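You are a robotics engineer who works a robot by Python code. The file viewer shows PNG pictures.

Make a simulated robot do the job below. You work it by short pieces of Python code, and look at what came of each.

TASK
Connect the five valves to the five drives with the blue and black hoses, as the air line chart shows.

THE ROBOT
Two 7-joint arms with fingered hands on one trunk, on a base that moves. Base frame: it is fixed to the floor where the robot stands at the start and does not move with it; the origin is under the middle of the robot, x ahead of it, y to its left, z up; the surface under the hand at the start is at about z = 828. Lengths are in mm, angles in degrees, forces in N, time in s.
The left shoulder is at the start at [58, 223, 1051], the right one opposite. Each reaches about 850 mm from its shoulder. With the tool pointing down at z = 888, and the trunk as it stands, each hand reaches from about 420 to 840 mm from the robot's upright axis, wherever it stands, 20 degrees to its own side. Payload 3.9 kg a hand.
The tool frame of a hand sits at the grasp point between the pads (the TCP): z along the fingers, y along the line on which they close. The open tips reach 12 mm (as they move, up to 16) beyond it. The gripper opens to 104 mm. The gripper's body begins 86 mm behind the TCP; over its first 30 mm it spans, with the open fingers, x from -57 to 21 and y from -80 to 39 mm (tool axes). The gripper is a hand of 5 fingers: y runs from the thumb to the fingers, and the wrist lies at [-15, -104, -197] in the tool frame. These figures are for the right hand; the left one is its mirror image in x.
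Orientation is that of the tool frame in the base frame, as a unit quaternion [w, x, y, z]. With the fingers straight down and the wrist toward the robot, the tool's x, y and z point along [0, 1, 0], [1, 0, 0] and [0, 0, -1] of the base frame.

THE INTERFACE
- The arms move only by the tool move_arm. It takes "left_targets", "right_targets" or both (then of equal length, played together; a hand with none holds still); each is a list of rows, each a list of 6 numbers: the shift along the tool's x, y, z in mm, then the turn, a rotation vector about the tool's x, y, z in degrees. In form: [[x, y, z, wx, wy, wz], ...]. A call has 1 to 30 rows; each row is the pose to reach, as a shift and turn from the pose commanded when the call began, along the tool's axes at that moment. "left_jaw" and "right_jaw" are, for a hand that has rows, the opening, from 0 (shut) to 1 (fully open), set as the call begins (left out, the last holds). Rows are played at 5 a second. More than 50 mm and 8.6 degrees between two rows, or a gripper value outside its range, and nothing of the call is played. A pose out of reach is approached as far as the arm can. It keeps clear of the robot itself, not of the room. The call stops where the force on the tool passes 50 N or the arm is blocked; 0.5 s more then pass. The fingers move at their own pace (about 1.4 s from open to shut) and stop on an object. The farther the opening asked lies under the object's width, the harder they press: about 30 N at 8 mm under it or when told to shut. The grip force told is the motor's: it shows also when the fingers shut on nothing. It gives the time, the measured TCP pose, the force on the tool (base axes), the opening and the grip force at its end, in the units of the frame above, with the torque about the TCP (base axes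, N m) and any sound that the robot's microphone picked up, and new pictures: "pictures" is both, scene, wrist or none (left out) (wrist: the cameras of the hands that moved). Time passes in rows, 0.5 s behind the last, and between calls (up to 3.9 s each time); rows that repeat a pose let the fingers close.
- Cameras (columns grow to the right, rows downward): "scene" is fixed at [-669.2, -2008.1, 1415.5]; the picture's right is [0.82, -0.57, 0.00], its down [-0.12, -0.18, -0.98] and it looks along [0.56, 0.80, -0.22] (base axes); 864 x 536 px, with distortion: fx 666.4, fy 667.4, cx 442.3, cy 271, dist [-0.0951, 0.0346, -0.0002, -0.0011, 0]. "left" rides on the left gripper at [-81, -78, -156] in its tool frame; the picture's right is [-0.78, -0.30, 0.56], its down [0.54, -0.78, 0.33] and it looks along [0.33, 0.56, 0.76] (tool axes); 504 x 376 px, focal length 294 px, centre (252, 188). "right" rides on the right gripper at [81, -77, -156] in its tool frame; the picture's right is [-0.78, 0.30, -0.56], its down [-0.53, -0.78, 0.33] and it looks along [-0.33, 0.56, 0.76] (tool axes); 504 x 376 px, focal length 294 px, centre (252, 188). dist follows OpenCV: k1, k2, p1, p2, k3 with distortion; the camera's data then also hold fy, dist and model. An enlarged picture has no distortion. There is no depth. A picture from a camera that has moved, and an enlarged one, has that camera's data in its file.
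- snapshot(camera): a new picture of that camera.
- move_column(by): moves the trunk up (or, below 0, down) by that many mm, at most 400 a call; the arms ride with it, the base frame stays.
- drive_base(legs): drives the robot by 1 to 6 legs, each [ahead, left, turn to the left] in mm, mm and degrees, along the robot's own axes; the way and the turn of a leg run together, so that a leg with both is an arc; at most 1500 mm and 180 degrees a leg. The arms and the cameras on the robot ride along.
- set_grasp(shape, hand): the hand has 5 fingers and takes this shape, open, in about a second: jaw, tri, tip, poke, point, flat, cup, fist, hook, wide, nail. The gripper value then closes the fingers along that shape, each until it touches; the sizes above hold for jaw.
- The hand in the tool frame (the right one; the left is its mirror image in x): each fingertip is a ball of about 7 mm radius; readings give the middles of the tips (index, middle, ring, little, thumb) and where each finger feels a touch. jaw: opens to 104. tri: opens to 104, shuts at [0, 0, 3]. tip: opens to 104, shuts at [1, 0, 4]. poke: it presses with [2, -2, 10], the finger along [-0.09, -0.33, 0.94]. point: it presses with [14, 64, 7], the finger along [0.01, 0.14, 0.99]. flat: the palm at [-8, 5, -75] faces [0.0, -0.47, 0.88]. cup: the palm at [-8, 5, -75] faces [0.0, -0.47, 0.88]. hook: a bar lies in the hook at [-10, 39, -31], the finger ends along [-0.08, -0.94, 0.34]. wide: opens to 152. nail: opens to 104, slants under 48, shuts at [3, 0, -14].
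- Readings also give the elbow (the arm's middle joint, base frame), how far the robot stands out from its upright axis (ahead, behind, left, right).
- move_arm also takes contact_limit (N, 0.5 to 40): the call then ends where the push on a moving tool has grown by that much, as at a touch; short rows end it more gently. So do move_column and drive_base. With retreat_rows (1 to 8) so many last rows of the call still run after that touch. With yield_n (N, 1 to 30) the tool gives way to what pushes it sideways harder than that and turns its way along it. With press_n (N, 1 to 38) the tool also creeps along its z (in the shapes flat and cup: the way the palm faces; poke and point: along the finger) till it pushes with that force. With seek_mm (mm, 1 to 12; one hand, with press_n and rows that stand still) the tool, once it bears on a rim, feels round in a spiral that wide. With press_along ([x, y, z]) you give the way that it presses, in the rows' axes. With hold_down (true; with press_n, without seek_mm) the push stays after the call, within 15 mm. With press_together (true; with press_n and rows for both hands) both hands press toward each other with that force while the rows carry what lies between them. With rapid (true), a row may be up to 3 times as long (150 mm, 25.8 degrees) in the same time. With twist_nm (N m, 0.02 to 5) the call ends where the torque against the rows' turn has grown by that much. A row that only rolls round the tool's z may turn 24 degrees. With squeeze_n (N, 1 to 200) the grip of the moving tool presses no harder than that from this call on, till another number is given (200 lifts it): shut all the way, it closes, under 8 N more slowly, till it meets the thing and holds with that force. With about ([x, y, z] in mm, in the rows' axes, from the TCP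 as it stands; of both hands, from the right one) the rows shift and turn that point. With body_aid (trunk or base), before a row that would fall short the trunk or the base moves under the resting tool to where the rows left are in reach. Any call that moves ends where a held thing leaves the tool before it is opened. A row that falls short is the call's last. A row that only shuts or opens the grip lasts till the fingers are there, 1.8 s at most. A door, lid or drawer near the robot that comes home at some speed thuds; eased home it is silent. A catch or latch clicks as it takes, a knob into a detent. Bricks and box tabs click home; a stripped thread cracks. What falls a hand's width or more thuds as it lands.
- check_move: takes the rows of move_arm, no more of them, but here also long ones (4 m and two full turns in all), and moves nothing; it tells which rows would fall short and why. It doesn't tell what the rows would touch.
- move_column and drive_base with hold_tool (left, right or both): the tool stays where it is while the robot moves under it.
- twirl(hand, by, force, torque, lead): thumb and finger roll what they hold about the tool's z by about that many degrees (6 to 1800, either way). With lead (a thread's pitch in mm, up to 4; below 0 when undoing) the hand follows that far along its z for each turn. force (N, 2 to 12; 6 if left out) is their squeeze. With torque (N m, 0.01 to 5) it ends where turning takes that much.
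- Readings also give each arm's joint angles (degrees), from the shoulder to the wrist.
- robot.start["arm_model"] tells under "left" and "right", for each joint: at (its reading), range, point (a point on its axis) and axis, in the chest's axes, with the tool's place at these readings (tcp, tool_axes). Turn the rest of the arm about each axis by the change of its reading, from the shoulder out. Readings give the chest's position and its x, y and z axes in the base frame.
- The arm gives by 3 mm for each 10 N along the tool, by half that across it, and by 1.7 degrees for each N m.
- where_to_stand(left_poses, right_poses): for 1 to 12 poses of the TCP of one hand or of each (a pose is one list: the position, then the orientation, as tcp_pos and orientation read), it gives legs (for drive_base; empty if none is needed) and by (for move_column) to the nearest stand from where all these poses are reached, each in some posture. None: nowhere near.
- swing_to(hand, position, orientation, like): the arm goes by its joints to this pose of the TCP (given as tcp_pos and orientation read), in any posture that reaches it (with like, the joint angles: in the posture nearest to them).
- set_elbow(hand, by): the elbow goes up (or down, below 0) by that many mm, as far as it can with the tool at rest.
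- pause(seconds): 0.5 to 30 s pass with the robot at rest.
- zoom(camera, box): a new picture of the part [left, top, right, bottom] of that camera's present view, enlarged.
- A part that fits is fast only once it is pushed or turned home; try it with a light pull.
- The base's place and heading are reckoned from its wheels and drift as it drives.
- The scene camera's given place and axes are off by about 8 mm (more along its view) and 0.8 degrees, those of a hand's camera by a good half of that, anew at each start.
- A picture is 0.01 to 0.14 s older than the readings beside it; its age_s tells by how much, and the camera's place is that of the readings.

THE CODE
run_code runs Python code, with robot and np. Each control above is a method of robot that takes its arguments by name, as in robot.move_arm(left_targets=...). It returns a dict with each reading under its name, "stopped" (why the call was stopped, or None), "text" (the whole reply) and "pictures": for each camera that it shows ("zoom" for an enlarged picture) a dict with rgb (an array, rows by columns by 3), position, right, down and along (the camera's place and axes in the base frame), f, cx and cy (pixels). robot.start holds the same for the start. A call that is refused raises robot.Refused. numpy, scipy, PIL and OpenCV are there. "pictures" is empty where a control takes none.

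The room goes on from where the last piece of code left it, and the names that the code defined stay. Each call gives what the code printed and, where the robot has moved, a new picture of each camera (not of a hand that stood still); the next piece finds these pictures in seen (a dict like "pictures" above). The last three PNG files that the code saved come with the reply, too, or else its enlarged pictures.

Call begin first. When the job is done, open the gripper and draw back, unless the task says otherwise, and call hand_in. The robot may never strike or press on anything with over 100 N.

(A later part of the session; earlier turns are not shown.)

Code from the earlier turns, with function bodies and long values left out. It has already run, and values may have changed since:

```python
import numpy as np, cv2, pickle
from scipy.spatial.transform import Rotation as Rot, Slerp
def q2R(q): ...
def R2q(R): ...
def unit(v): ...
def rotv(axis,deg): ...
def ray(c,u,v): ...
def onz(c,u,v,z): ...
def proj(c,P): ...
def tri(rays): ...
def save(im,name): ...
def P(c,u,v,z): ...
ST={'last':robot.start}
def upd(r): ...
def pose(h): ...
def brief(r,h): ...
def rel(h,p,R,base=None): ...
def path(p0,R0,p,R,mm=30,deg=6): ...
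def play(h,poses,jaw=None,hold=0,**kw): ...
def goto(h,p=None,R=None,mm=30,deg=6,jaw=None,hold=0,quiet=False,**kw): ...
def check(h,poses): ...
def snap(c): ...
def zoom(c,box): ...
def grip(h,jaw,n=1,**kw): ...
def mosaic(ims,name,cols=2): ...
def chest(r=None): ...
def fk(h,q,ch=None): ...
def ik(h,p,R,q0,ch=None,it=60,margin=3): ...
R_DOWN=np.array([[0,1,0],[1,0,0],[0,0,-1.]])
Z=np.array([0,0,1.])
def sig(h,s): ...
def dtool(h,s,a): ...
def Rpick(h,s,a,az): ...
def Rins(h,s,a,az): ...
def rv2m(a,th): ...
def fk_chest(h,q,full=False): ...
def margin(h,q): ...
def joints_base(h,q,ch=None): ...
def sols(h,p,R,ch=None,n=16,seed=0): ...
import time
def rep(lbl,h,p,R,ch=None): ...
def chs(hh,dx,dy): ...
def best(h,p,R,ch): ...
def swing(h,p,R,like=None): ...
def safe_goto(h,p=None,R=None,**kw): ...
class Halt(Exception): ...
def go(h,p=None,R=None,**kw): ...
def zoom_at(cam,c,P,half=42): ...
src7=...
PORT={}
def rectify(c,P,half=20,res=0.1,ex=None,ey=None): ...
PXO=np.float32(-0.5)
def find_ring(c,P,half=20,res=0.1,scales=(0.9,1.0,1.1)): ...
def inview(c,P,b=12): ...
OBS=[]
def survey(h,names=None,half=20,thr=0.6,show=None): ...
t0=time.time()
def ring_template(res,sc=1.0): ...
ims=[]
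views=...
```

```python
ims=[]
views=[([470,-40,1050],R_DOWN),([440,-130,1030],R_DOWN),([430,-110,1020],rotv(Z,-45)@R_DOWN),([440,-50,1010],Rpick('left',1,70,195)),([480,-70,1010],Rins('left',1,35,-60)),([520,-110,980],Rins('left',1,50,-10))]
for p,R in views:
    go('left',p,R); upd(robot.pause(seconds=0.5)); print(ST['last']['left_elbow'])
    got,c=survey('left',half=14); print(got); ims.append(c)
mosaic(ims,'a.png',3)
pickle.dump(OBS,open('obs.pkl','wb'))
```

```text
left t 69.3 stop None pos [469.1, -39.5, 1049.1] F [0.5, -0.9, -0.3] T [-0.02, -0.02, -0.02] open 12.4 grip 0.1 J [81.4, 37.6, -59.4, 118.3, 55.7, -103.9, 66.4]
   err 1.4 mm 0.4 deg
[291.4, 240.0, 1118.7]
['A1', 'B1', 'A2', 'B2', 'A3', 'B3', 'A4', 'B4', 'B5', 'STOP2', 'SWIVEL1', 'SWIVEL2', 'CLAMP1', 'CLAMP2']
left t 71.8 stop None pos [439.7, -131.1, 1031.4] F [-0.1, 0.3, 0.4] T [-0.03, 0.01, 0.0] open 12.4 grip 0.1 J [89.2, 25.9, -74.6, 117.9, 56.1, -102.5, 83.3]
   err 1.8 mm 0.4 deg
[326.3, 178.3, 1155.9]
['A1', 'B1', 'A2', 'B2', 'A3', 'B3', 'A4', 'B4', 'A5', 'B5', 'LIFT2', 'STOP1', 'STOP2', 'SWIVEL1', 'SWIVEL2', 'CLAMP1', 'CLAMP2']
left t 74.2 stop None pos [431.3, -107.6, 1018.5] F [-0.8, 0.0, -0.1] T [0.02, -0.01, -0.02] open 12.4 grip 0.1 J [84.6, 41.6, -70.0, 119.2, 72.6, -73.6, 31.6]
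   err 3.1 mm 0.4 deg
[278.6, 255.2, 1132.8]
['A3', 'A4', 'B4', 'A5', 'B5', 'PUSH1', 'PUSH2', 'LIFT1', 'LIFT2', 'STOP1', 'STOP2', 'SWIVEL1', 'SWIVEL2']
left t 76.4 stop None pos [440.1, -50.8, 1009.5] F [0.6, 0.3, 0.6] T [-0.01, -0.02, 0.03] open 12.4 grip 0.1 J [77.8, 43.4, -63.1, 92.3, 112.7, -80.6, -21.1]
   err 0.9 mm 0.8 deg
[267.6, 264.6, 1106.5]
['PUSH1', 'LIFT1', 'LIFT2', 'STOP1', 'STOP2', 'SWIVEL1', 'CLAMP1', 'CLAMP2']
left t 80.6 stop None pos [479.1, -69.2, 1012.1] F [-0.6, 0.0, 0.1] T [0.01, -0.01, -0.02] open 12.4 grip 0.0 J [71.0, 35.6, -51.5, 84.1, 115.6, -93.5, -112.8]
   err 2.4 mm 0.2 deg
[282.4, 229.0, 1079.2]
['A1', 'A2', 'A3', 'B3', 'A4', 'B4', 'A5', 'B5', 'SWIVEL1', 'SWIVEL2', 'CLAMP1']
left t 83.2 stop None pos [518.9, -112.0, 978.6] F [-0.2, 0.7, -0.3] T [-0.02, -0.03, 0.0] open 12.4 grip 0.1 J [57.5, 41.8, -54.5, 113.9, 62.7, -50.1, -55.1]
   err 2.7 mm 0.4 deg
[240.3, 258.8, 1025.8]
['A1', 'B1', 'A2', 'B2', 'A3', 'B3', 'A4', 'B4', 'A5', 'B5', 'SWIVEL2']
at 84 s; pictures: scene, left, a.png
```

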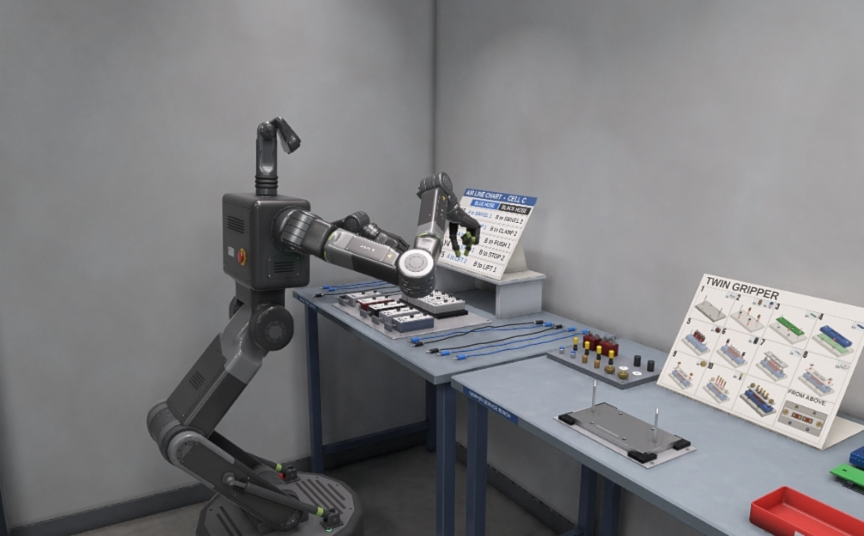

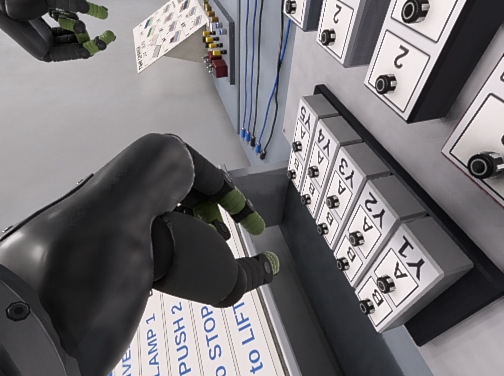

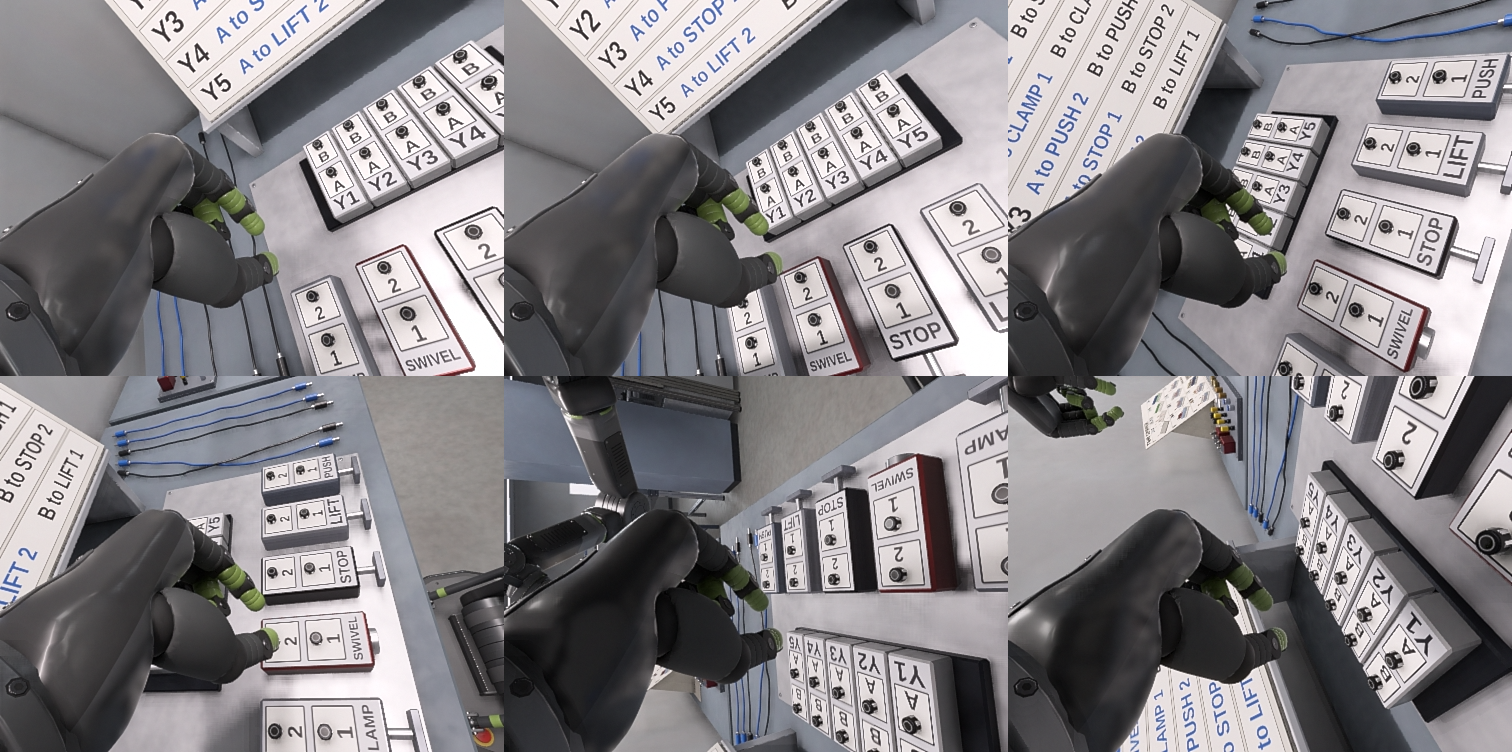

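```python
from scipy.optimize import least_squares
names=list(PORT); vids=sorted({o['vid'] for o in OBS})
def camR(c): 
    M=np.array([c['right'],c['down'],c['along']]).T; U,_,Vt=np.linalg.svd(M); return U@Vt
def unpack(x):
    P=x[:60].reshape(20,3); C={'right':x[60:66],'left':x[66:72]}; V=x[72:].reshape(-1,6); return P,C,V
def resid(x,obs,wv=(0.5,0.1),raw=False):
    P,C,V=unpack(x); out=[]
    for o in obs:
        Rc=camR(o['cam']); c=C[o['h']]; v=V[vids.index(o['vid'])]
        pos=o['cam']['position']+Rc@c[:3]; Rr=Rc@Rot.from_rotvec(np.radians(c[3:])).as_matrix()
        Rv=Rot.from_rotvec(np.radians(v[3:])).as_matrix()
        pos=o['p']+Rv@(pos-o['p'])+v[:3]; Rr=Rv@Rr
        q=Rr.T@(P[names.index(o['n'])]-pos)
        out.append((q[:2]/q[2]-o['xy'])*q[2])
    out=np.array(out)
    if raw: return out
    return np.r_[out.ravel()/0.1,(V[:,:3]/wv[0]).ravel(),(V[:,3:]/wv[1]).ravel()]
x0=np.r_[np.array([PORT[n] for n in names]).ravel(),np.zeros(12+6*len(vids))]
obs=[o for o in OBS if o['s']>0.68]
s=least_squares(resid,x0,args=(obs,),loss='soft_l1',max_nfev=30)
e=np.linalg.norm(resid(s.x,obs,raw=True),axis=1); print(np.sort(e)[-15:],np.median(e))
obs=[o for o,k in zip(obs,e) if k<0.6]
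s=least_squares(resid,s.x,args=(obs,),max_nfev=15)
P_,C_,V_=unpack(s.x)
for n,p in zip(names,P_): print(n,p)
print(C_); print(V_)
e=np.linalg.norm(resid(s.x,obs,raw=True),axis=1); print(e.mean(),e.max())
cov=np.linalg.inv(s.jac.T@s.jac); print(np.sqrt(np.diag(cov))[57:72])
```

```text
[0.42 0.44 0.51 0.63 0.68 0.7  0.72 0.74 0.82 0.85 0.97 0.98 1.2  1.25 1.48] 0.09932798235607178
A1 [583.37 -83.42 878.28]
B1 [631.27 -86.4  878.34]
A2 [ 580.56 -129.41  878.27]
B2 [ 628.4  -132.36  878.38]
A3 [ 577.71 -175.41  878.29]
B3 [ 625.57 -178.33  878.4 ]
A4 [ 574.87 -221.36  878.29]
B4 [ 622.81 -224.34  878.35]
A5 [ 572.04 -267.36  878.29]
B5 [ 619.99 -270.3   878.24]
PUSH1 [ 391.94 -340.68  870.02]
PUSH2 [ 438.92 -343.45  870.12]
LIFT1 [ 397.36 -252.58  870.11]
LIFT2 [ 444.33 -255.5   870.21]
STOP1 [ 402.71 -164.63  870.32]
STOP2 [ 449.73 -167.54  870.33]
SWIVEL1 [408.11 -76.69 870.43]
SWIVEL2 [455.1  -79.6  870.45]
CLAMP1 [413.5   11.19 870.54]
CLAMP2 [460.47   8.27 870.58]
{'right': array([-1.79,  0.46,  5.1 ,  0.3 ,  0.  , -0.09]), 'left': array([-0.55, -0.76, -4.8 , -0.02, -0.36,  0.06])}
[[ 0.43 -0.62  0.48 -0.01  0.01 -0.07]
 [ 0.1   0.35  0.19 -0.06 -0.03  0.07]
 [-0.31  0.24 -0.49  0.01 -0.   -0.02]
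 [ 0.2  -0.83 -0.1   0.02  0.01  0.05]
 [-0.2   0.37  0.37  0.06  0.04  0.02]
 [ 0.    0.    0.   -0.    0.   -0.  ]
 [ 0.68  0.61 -0.05  0.   -0.02 -0.04]
 [-0.45  0.06 -0.19  0.02  0.02 -0.06]
 [ 0.06 -0.41 -0.67 -0.06  0.01 -0.04]
 [ 0.27 -0.75 -0.41 -0.03 -0.03 -0.08]
 [-0.25  0.83 -0.03  0.07  0.01  0.03]
 [ 0.43  0.7   0.25  0.05 -0.05  0.05]
 [-0.64 -0.3  -0.01 -0.03  0.04 -0.01]
 [-0.32 -0.23  0.66 -0.    0.02 -0.  ]]
0.032248459457700274 0.10038813419545474
[0.29 0.44 0.48 0.4  0.35 0.61 0.06 0.06 0.08 0.44 0.39 0.63 0.07 0.06 0.07]
at 84 s; pictures: none, as the robot has not moved
```

```python
for n,p in zip(names,P_): PORT[n]=p.copy()
CAL={k:v.copy() for k,v in C_.items()}
pickle.dump((PORT,CAL),open('cal.pkl','wb'))
src8 = r'''
def camR(c): 
    M=np.array([c['right'],c['down'],c['along']]).T; U,_,Vt=np.linalg.svd(M); return U@Vt
def cal(c,h):
    if h not in CAL or c.get('cal'): return c
    Rc=camR(c); k=CAL[h]; Rr=Rc@Rot.from_rotvec(np.radians(k[3:])).as_matrix()
    return {**c,'position':np.array(c['position'])+Rc@k[:3],'right':Rr[:,0],'down':Rr[:,1],'along':Rr[:,2],'cal':True}
def snap(c): return cal(robot.snapshot(camera=c)['pictures'][c],c)
def zoom(c,box): return cal(robot.zoom(camera=c,box=[float(b) for b in box])['pictures']['zoom'],c)
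def hires(cam,k=3,box=(0,0,504,376)):
    x0,y0,x1,y1=box; w=(x1-x0)/k; h=(y1-y0)/k
    T=[[zoom(cam,[x0+i*w,y0+j*h,x0+(i+1)*w,y0+(j+1)*h]) for i in range(k)] for j in range(k)]
    return {**T[0][0],'rgb':np.vstack([np.hstack([t['rgb'] for t in row]) for row in T])}
def topview(c,P,half,res,name=None,step=20):
    im,G=rectify(c,P,half,res); im=im.copy()
    xs=G[:,0,0]; ys=G[0,:,1]
    ov=im.copy()
    for x in np.arange(np.ceil(xs.min()/step)*step,xs.max(),step):
        j=int(round((xs[0]-x)/res)); cv2.line(ov,(0,j),(im.shape[1],j),(255,255,0),1); cv2.putText(im,'%d'%x,(2,j-2),0,0.45,(255,0,0),1);cv2.putText(ov,'%d'%x,(2,j-2),0,0.45,(255,0,0),1)
    for y in np.arange(np.ceil(ys.min()/step)*step,ys.max(),step):
        i=int(round((ys[0]-y)/res)); cv2.line(ov,(i,0),(i,im.shape[0]),(255,255,0),1); cv2.putText(im,'%d'%y,(i+2,12),0,0.45,(255,0,0),1);cv2.putText(ov,'%d'%y,(i+2,12),0,0.45,(255,0,0),1)
    im=cv2.addWeighted(im,0.7,ov,0.3,0)
    if name: save(im,name)
    return im
'''
open('h8.py','w').write(src8); exec(src8)
go('left',[480,60,1120],R_DOWN,quiet=True); print(ST['last']['left_elbow'])
go('right',[400,-520,960],Rpick('right',1,65,175)); upd(robot.pause(seconds=0.5))
H1=hires('right',3); save(H1['rgb'],'a.png')
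```

```text
[256.1, 285.1, 1135.1]
right t 91.5 stop None pos [398.8, -523.4, 958.6] F [-0.1, 0.1, 0.7] T [0.03, 0.0, 0.01] open 12.6 grip 0.1 J [57.8, 56.7, -40.4, 75.8, 112.6, -110.2, -54.5]
   err 3.9 mm 0.5 deg
at 92 s; pictures: scene, right, left, a.png
```

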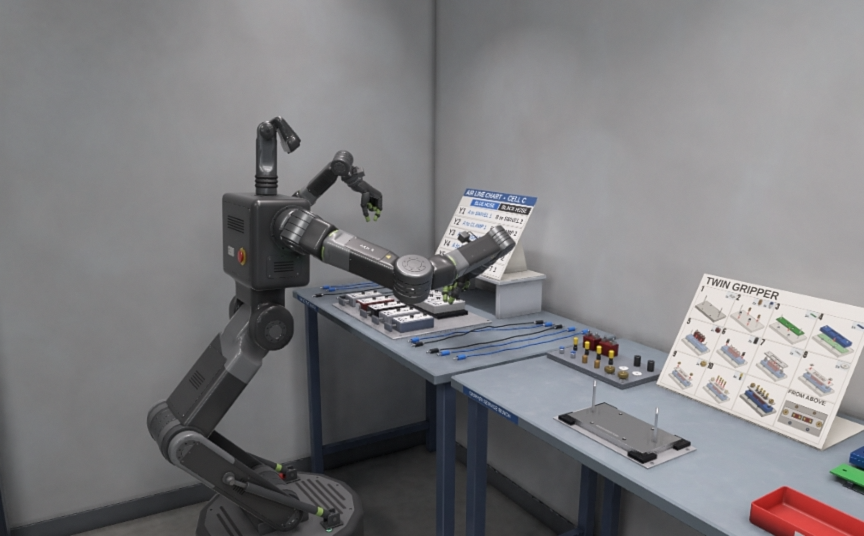

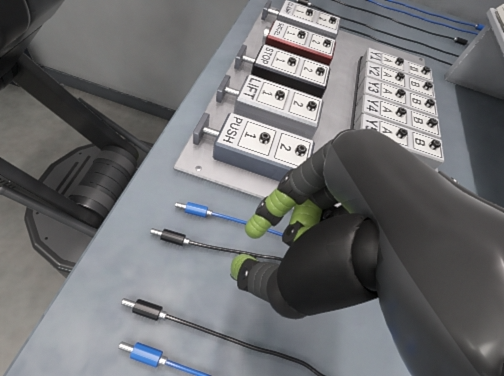

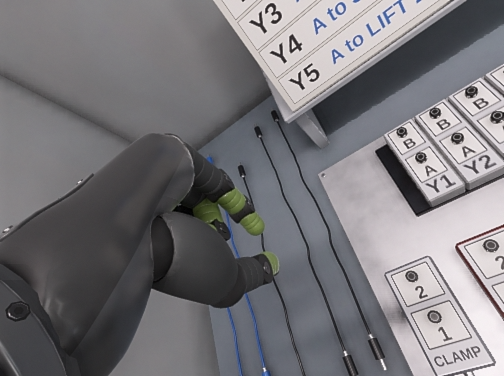

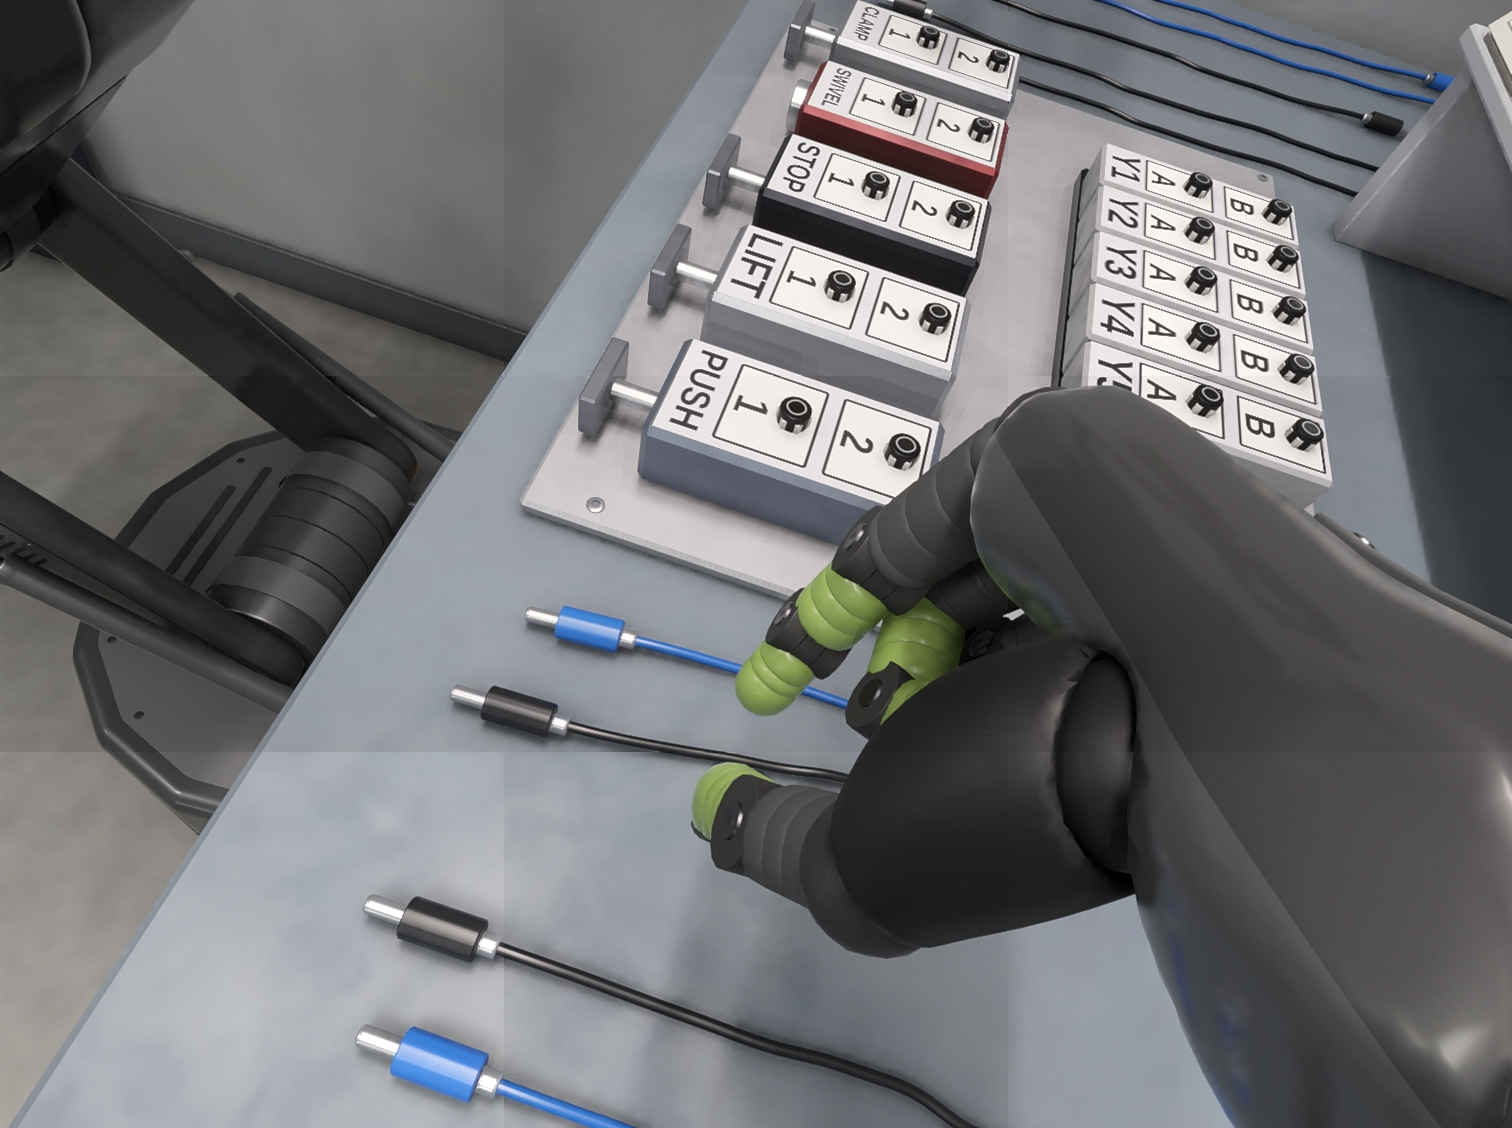

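```python
go('right',[380,-620,1000],rotv(Z,30)@R_DOWN); upd(robot.pause(seconds=0.5))
H2=hires('right',3); save(H2['rgb'],'a.png')
a=topview(H1,[340,-510,832],(110,60),0.2,step=10); b=topview(H2,[340,-510,832],(110,60),0.2,step=10)
save(np.vstack([a,b]),'b.png')
```

```text
right t 95.2 stop None pos [380.3, -617.6, 1001.5] F [-0.4, 0.3, -0.8] T [0.02, -0.02, 0.0] open 12.6 grip 0.0 J [40.9, 103.0, -40.1, 108.7, 114.4, -51.6, -26.2]
   err 2.8 mm 0.7 deg
at 96 s; pictures: scene, right, a.png, b.png
```

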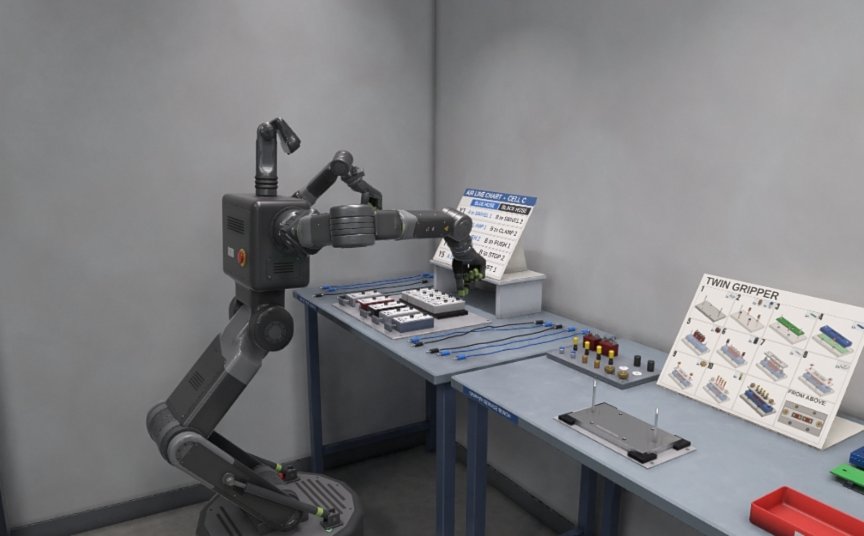

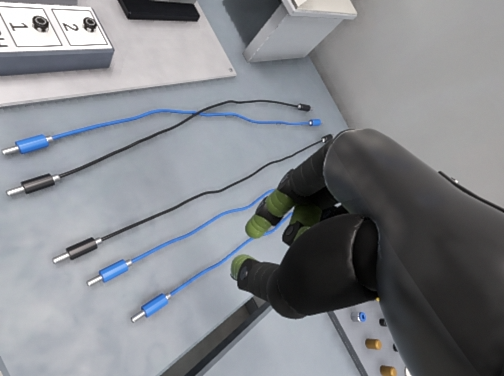

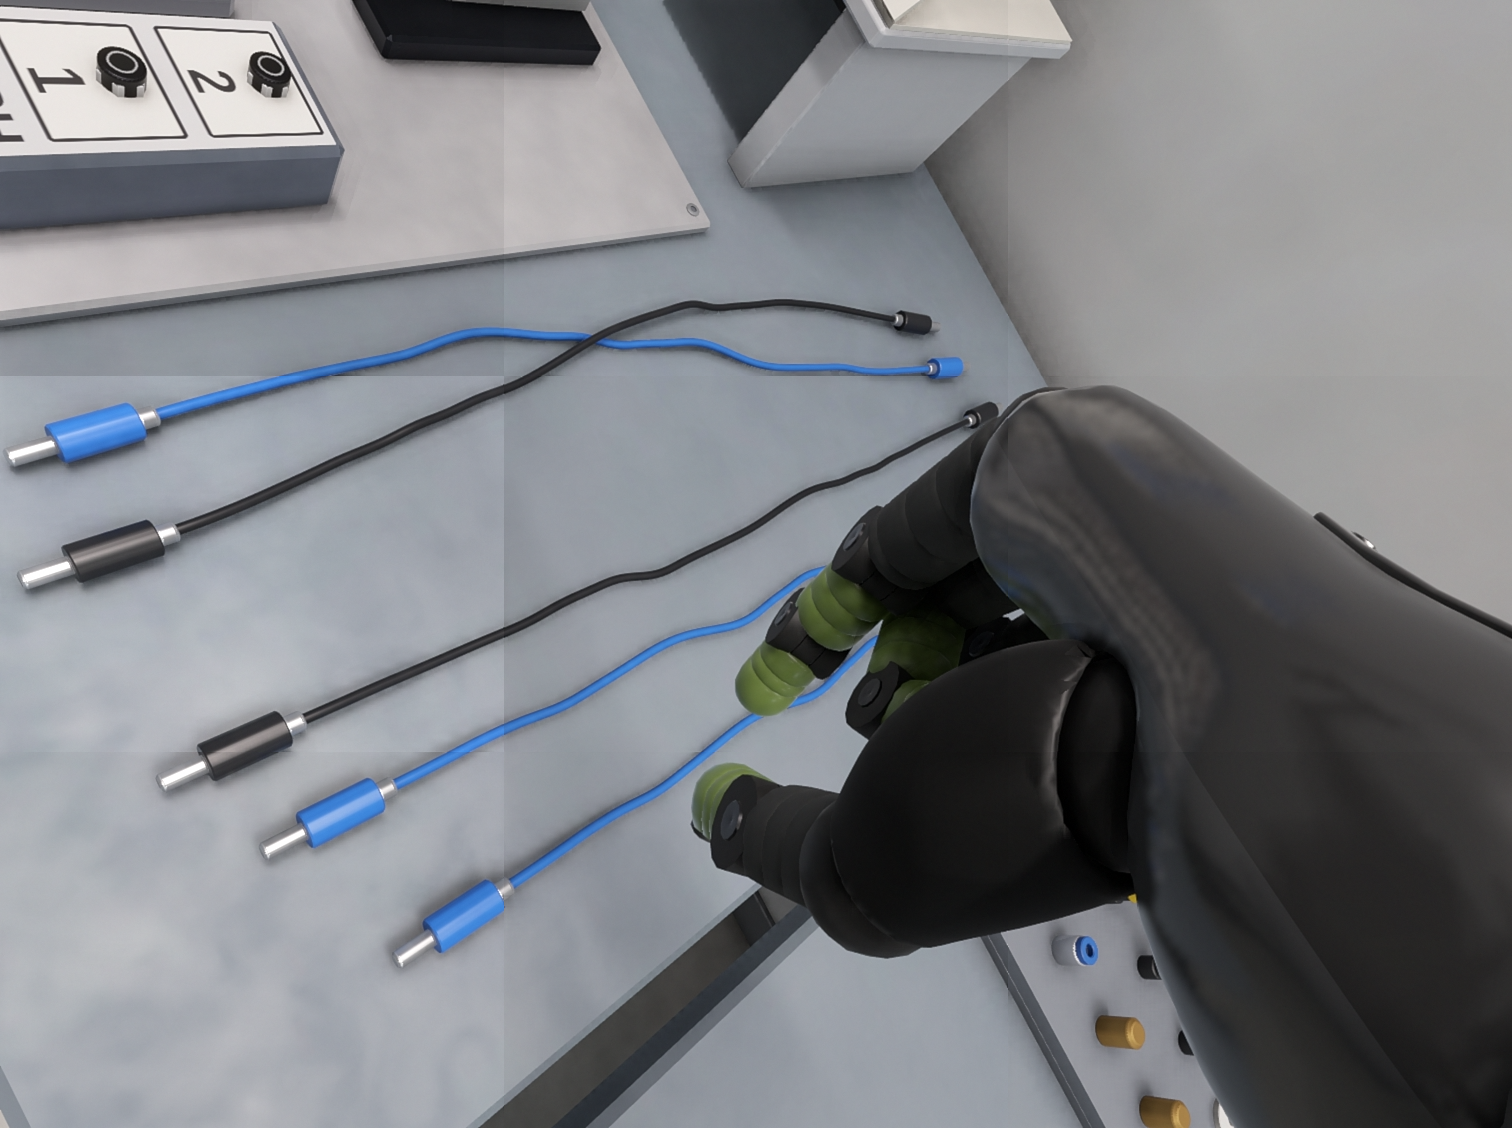

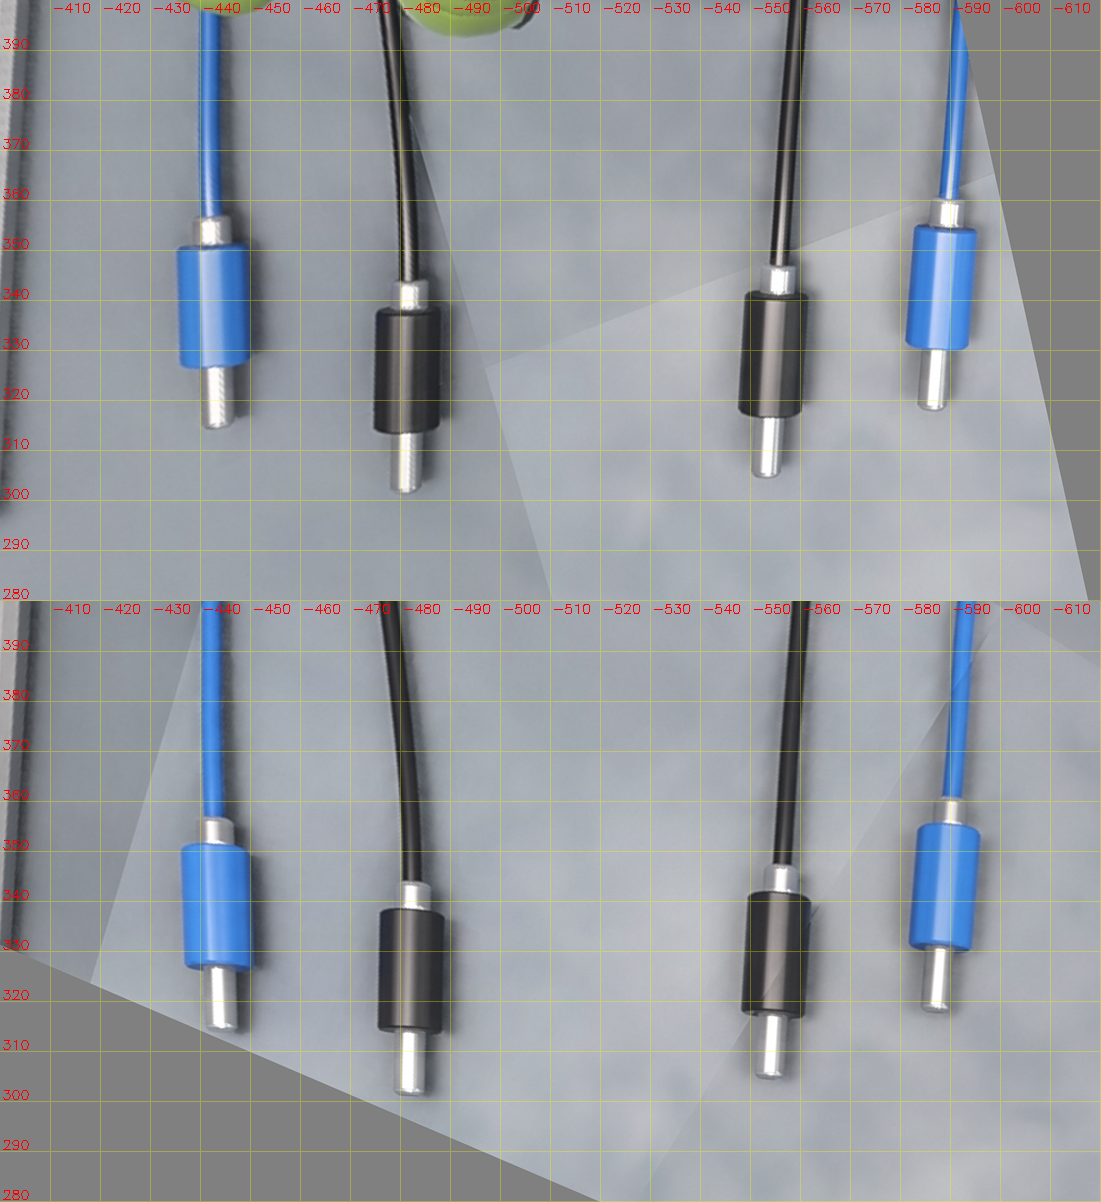

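```python
src9 = r'''
from scipy.optimize import minimize
from scipy.ndimage import map_coordinates, gaussian_filter
DIM=dict(hb=12.0,rb=6.25,ls=12.5,rs=3.0,lf=5.5,rf=3.5)
def contour(c,P,d,D=None,parts='bsf'):
    D=D or DIM; d=unit(d); v=c['position']-P; va=v@d; vp=v-va*d; L=np.linalg.norm(vp); e1=vp/L; e2=np.cross(d,e1)
    pts=[];tan=[]
    hb=D['hb']
    segs={'b':(-hb+0.7,hb-0.7,D['rb'],16),'s':(hb+1.5,hb+D['ls']-1.2,D['rs'],12),'f':(-hb-D['lf']+0.7,-hb-1.5,D['rf'],3)}
    for k in parts:
        s0,s1,r,n=segs[k]; ca=r/L; sa=np.sqrt(1-ca*ca)
        for sg in (1,-1):
            s=np.linspace(s0,s1,n); pts.append(P+s[:,None]*d+r*(ca*e1+sg*sa*e2)); tan.append(np.tile(d,(n,1)))
    def arc(s,r,side,a0,a1,n):
        th=np.radians(np.r_[np.linspace(a0,a1,n),-np.linspace(a0,a1,n)])
        pts.append(P+s*d+r*(side*np.cos(th)[:,None]*e1+np.sin(th)[:,None]*e2)); tan.append(-side*np.sin(th)[:,None]*e1+np.cos(th)[:,None]*e2)
    if 'b' in parts:
        sd=-1 if va>hb else 1; arc(hb,D['rb']-0.2,sd,40 if sd<0 else 5,75,5)
        sd=-1 if va<-hb else 1; arc(-hb,D['rb']-0.2,sd,45 if sd<0 else 5,75,5)
    if 's' in parts:
        sd=-1 if va>hb+D['ls'] else 1; arc(hb+D['ls'],D['rs']-0.6,sd,5,50,4)
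    pts=np.vstack(pts);tan=np.vstack(tan)
    uv=proj(c,pts); t=proj(c,pts+0.1*tan)-uv; t/=np.linalg.norm(t,axis=1,keepdims=True)+1e-9
    return uv+PXO,np.c_[-t[:,1],t[:,0]]
def grads(c,sig):
    im=np.log(c['rgb'].astype(np.float32)+40)
    g=cv2.GaussianBlur(im,(0,0),sig)
    return cv2.Sobel(g,cv2.CV_32F,1,0)/8*sig*2.5,cv2.Sobel(g,cv2.CV_32F,0,1)/8*sig*2.5
def samp(A,uv):
    m=uv.astype(np.float32)[None]; return cv2.remap(A,m[...,0],m[...,1],cv2.INTER_LINEAR,borderValue=0)[0]
def escore(c,G,P,d,D=None,parts='bsf'):
    uv,n=contour(c,P,d,D,parts); gx=samp(G[0],uv);gy=samp(G[1],uv)
    gn=np.linalg.norm(gx*n[:,:1]+gy*n[:,1:],axis=1); gt=np.linalg.norm(gx*n[:,1:]-gy*n[:,:1],axis=1)
    return float(np.mean(np.tanh(np.maximum(gn-gt,0)/0.6)))
def drawplug(c,P,d,crop=32,size=400,parts='bsf'):
    uv,n=contour(c,P,d,None,parts); u0=proj(c,P+4*unit(d)); sc=c['f']/((P-c['position'])@c['along']); k=size/(2*crop*sc)
    M=np.array([[k,0,size/2-k*u0[0]],[0,k,size/2-k*u0[1]]])
    im=cv2.warpAffine(c['rgb'],M,(size,size),flags=cv2.INTER_CUBIC)
    for u in uv:
        w=M@np.r_[u,1]; cv2.circle(im,(int(round(w[0])),int(round(w[1]))),1,(255,0,0),-1)
    return im
def fitgen(cs,fn,x0,rng,prior=None,ntry=1500,parts='bsf',seed=0):
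    x0=np.array(x0,float); rng=np.array(rng,float); rs=np.random.default_rng(seed)
    P0=fn(x0)[0]; sc=[c['f']/((P0-c['position'])@c['along']) for c in cs]
    def cost(x,Gs):
        P,d=fn(x); return -np.mean([escore(c,G,P,d,None,parts) for c,G in zip(cs,Gs)])+(prior(x) if prior else 0)
    Gs=[[grads(c,max(1.0,s*mm)) for c,s in zip(cs,sc)] for mm in (0.8,0.4,0.18)]
    C=[x0]+[x0+rng*rs.uniform(-1,1,len(x0)) for _ in range(ntry)]
    f=np.array([cost(x,Gs[0]) for x in C]); cand=[C[i] for i in np.argsort(f)[:6]]
    for lv,(G,st) in enumerate(zip(Gs,(0.2,0.08,0.04))):
        out=[]
        for x in cand:
            r=minimize(cost,x,args=(G,),method='Nelder-Mead',options=dict(initial_simplex=np.vstack([x,x+np.diag(rng*st)]),xatol=0.02,fatol=1e-4,maxfev=400)); out.append((r.fun,r.x))
        out.sort(key=lambda t:t[0]); cand=[o[1] for o in out[:(4,2,1)[lv]]]
    return cand[0],-out[0][0]
def azv(az,el=0):
    a,e=np.radians([az,el]); return np.array([np.cos(a)*np.cos(e),np.sin(a)*np.cos(e),np.sin(e)])
def fit_table(cs,x,y,az,z=832.2,rng=(4,4,8),freez=False):
    if freez:
        fn=lambda t:(np.array([t[0],t[1],t[3]]),azv(t[2],t[4])); t,s=fitgen(cs,fn,[x,y,az,z,0],list(rng)+[2,5])
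    else:
        fn=lambda t:(np.array([t[0],t[1],z]),azv(t[2])); t,s=fitgen(cs,fn,[x,y,az],rng)
    return t,s,fn(t)
'''
open('h9.py','w').write(src9); exec(src9)
t0=time.time(); tiles=[]
def sub(c,P,mm=45):
    u,v=proj(c,P); k=int(mm*c['f']/((P-c['position'])@c['along'])); x0=max(0,int(u)-k); y0=max(0,int(v)-k)
    return {**c,'rgb':c['rgb'][y0:int(v)+k,x0:int(u)+k],'cx':c['cx']-x0,'cy':c['cy']-y0}
for x,y,az in [(339,-443,182),(326,-481.5,179),(329.3,-554,176.6),(342.5,-588,176)]:
    cs=[sub(c,np.array([x,y,832])) for c in (H1,H2)]
    t,s,(Pp,d)=fit_table(cs,x,y,az,freez=True); print(t,s)
    tiles+= [drawplug(c,Pp,d) for c in cs]
mosaic(tiles,'a.png',4); print(time.time()-t0)
topview(H2,[540,-510,829],(150,260),0.5,'b.png');
```

```text
[ 339.05 -442.14  180.85  829.66   -4.83] 0.33870696479206275
[ 326.35 -482.18  183.55  831.59    4.06] 0.3918242196270224
[ 329.28 -554.6   175.63  830.27   -0.42] 0.43194190344665456
[ 342.69 -588.37  174.5   830.32   -1.59] 0.30999631295551927
17.533398389816284
at 96 s; pictures: a.png, b.png
```

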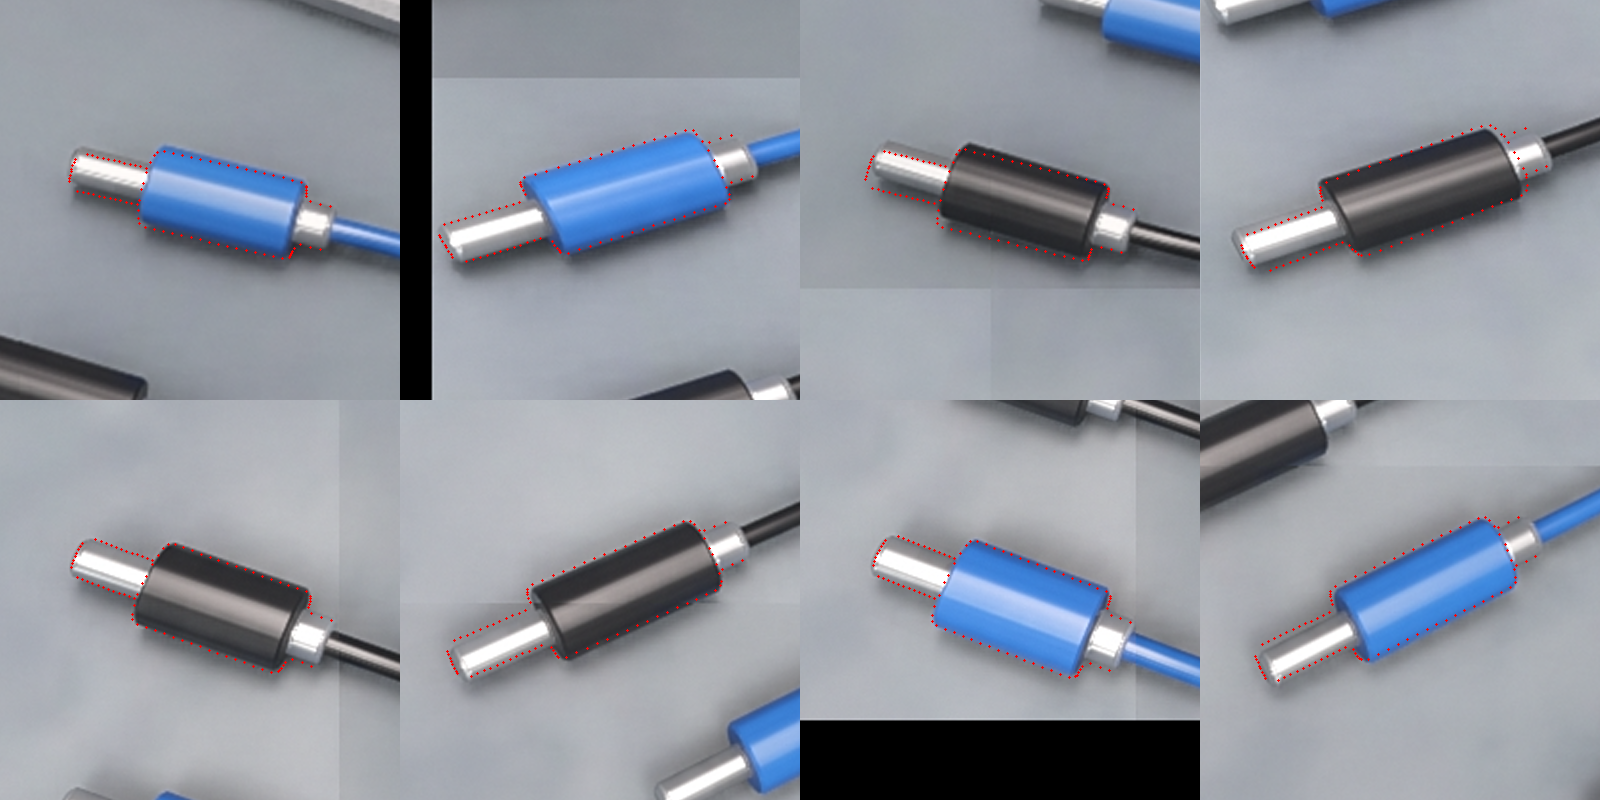

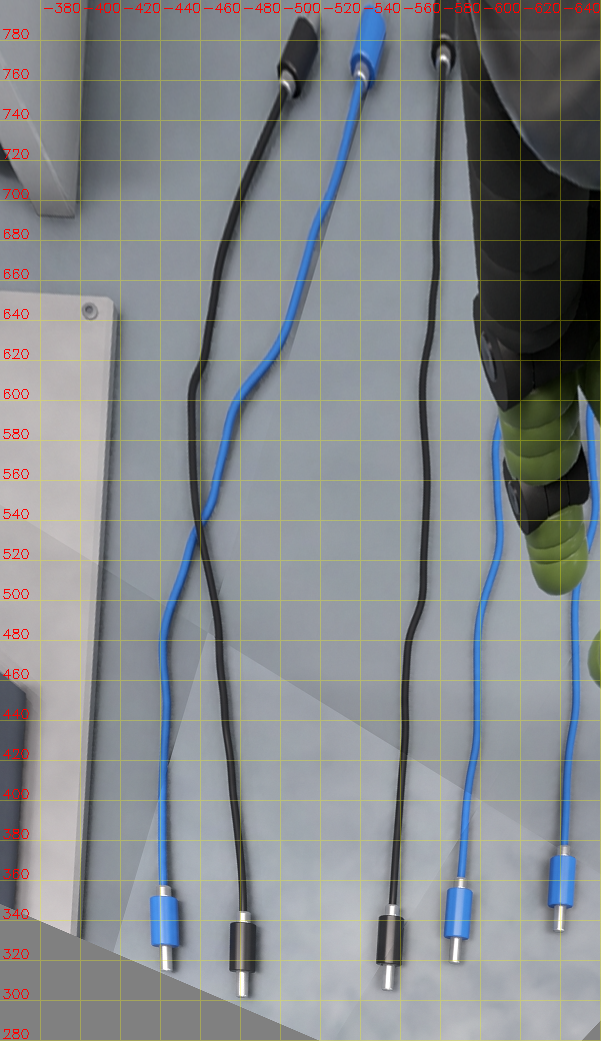

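```python
src10 = r'''
BALL=np.array([0.3,0,3.0])
def fine(h,p,R,tol=0.6,n=3,**kw):
    for i in range(n):
        p1,R1=pose(h)
        if np.linalg.norm(p1-p)<tol and np.degrees(Rot.from_matrix(R1.T@R).magnitude())<0.5: break
        r=goto(h,p,R,mm=10,deg=3,quiet=True,hold=1,**kw)
        if r['stopped']: raise Halt(r['stopped'])
def look(h,P,half=42):
    c=snap(h); return zoom_at(h,c,P,half)
'''
open('h10.py','w').write(src10); exec(src10)
A=58
Pp=np.array([329.3,-554.2,832.]); R=Rpick('right',1,A,176.3)
print(check('right',[(Pp+[0,0,100],R),(Pp+[0,0,40],R),(Pp,R)]))
go('right',Pp+[0,0,110],R,jaw=0.25)
go('right',Pp+[15,0,45],R,mm=15); upd(robot.pause(seconds=0.5)); print(ST['last']['right_elbow'],ST['last']['right_fingertips'])
z=look('right',Pp,50)
DIM['rb']=6.0
t,s,(Pp,d)=fit_table([z],*Pp[:2],176.3); print(t,s)
save(drawplug(z,Pp,d,size=800),'a.png')
```

```text
every row is in reach
right fingertips at the last pose, as now bent (base frame): [[329.0, -542.0, 828.0], [363.0, -561.0, 866.0], [380.0, -565.0, 864.0], [393.0, -567.0, 865.0], [328.0, -570.0, 828.0]]
right t 98.4 stop None pos [331.1, -554.7, 940.2] F [-0.2, 0.4, 0.2] T [-0.03, 0.01, 0.0] open 25.1 grip 0.1 J [48.8, 66.0, -39.6, 82.2, 118.8, -111.5, -55.6]
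   err 2.6 mm 0.1 deg
right t 100.0 stop None pos [343.5, -553.3, 876.5] F [0.1, -0.5, 0.1] T [0.0, 0.01, -0.02] open 25.1 grip 0.1 J [45.5, 61.2, -41.6, 75.6, 112.8, -108.3, -62.7]
   err 1.3 mm 0.3 deg
[150.9, -672.9, 1050.5] [[0.2, 20.4, 4.5], [-9.1, -3.8, -47.3], [-25.2, -7.7, -55.2], [-36.3, -7.8, -61.3], [-0.2, -21.5, 2.7]]
[ 330.17 -557.1   180.62] 0.24700685935483438
at 100 s; pictures: scene, right, a.png
```

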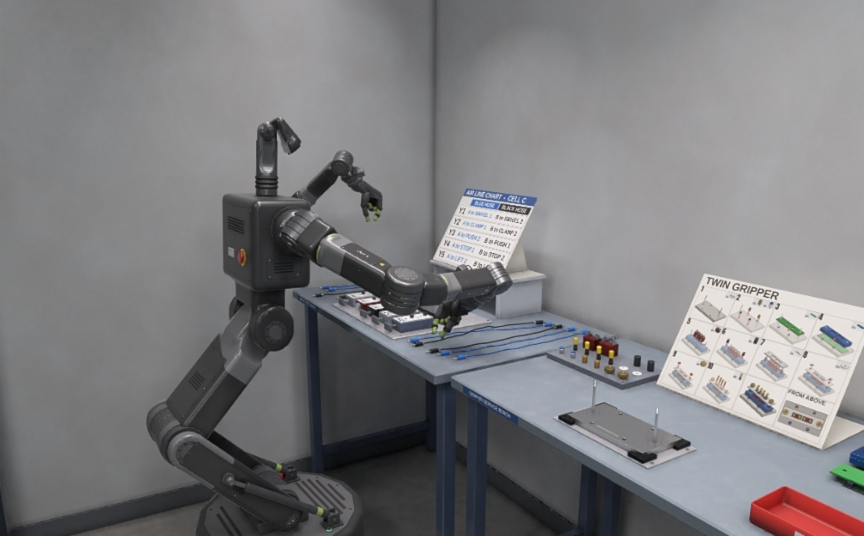

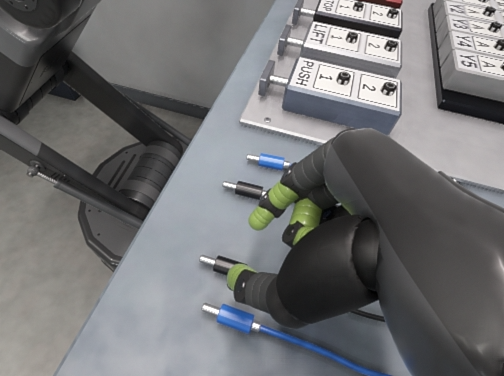

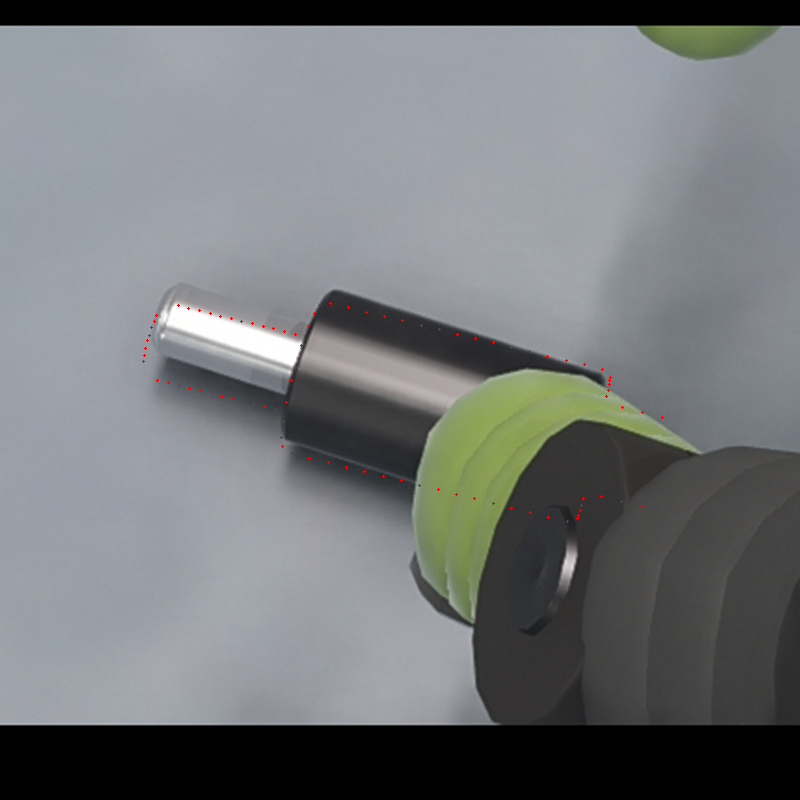

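```python
Pp=np.array([329.3,-554.2,832.])
go('right',Pp+[45,0,45],R,mm=15); upd(robot.pause(seconds=0.5))
z=look('right',Pp,42); zb=look('right',np.array([342.5,-588,832]),42)
tiles=[]
for zz,x0 in ((z,[329.3,-554.5,176]),(zb,[342.5,-588,175])):
    t,s,(Pp,d)=fit_table([zz],*x0,z=831.5,rng=(3,3,4)); print(t,s)
    G=grads(zz,1.5)
    def cost(x):
        D=dict(hb=x[3],rb=x[4],ls=x[5],rs=x[6],lf=5.5,rf=x[7])
        return -escore(zz,G,np.array([x[0],x[1],831.5]),azv(x[2]),D)
    x=np.r_[t,12,6.1,12.5,3,3.5]
    for k in range(3):
        r=minimize(cost,x,method='Nelder-Mead',options=dict(initial_simplex=np.vstack([x,x+np.diag([.3,.3,1,.3,.2,.3,.1,.2])]),maxfev=1500)); x=r.x
    print(x,r.fun)
    tiles.append(drawplug(zz,Pp,d,size=700,crop=26))
mosaic(tiles,'a.png')
```

```text
right t 101.7 stop None pos [373.5, -553.5, 878.3] F [-0.4, 0.4, 0.2] T [0.04, -0.01, 0.0] open 25.1 grip 0.0 J [53.3, 56.9, -48.2, 66.8, 111.7, -109.5, -65.5]
   err 1.7 mm 0.3 deg
[ 330.16 -554.35  176.53] 0.46931123682427806
[ 330.09 -554.33  176.72   12.02    6.04   12.28    2.91    3.51] -0.4894932435948877
[ 343.33 -587.77  175.44] 0.3497272268105552
[ 343.38 -587.82  175.46   12.      6.32   12.36    2.94    3.44] -0.46120667222124023
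at 102 s; pictures: scene, right, a.png
```

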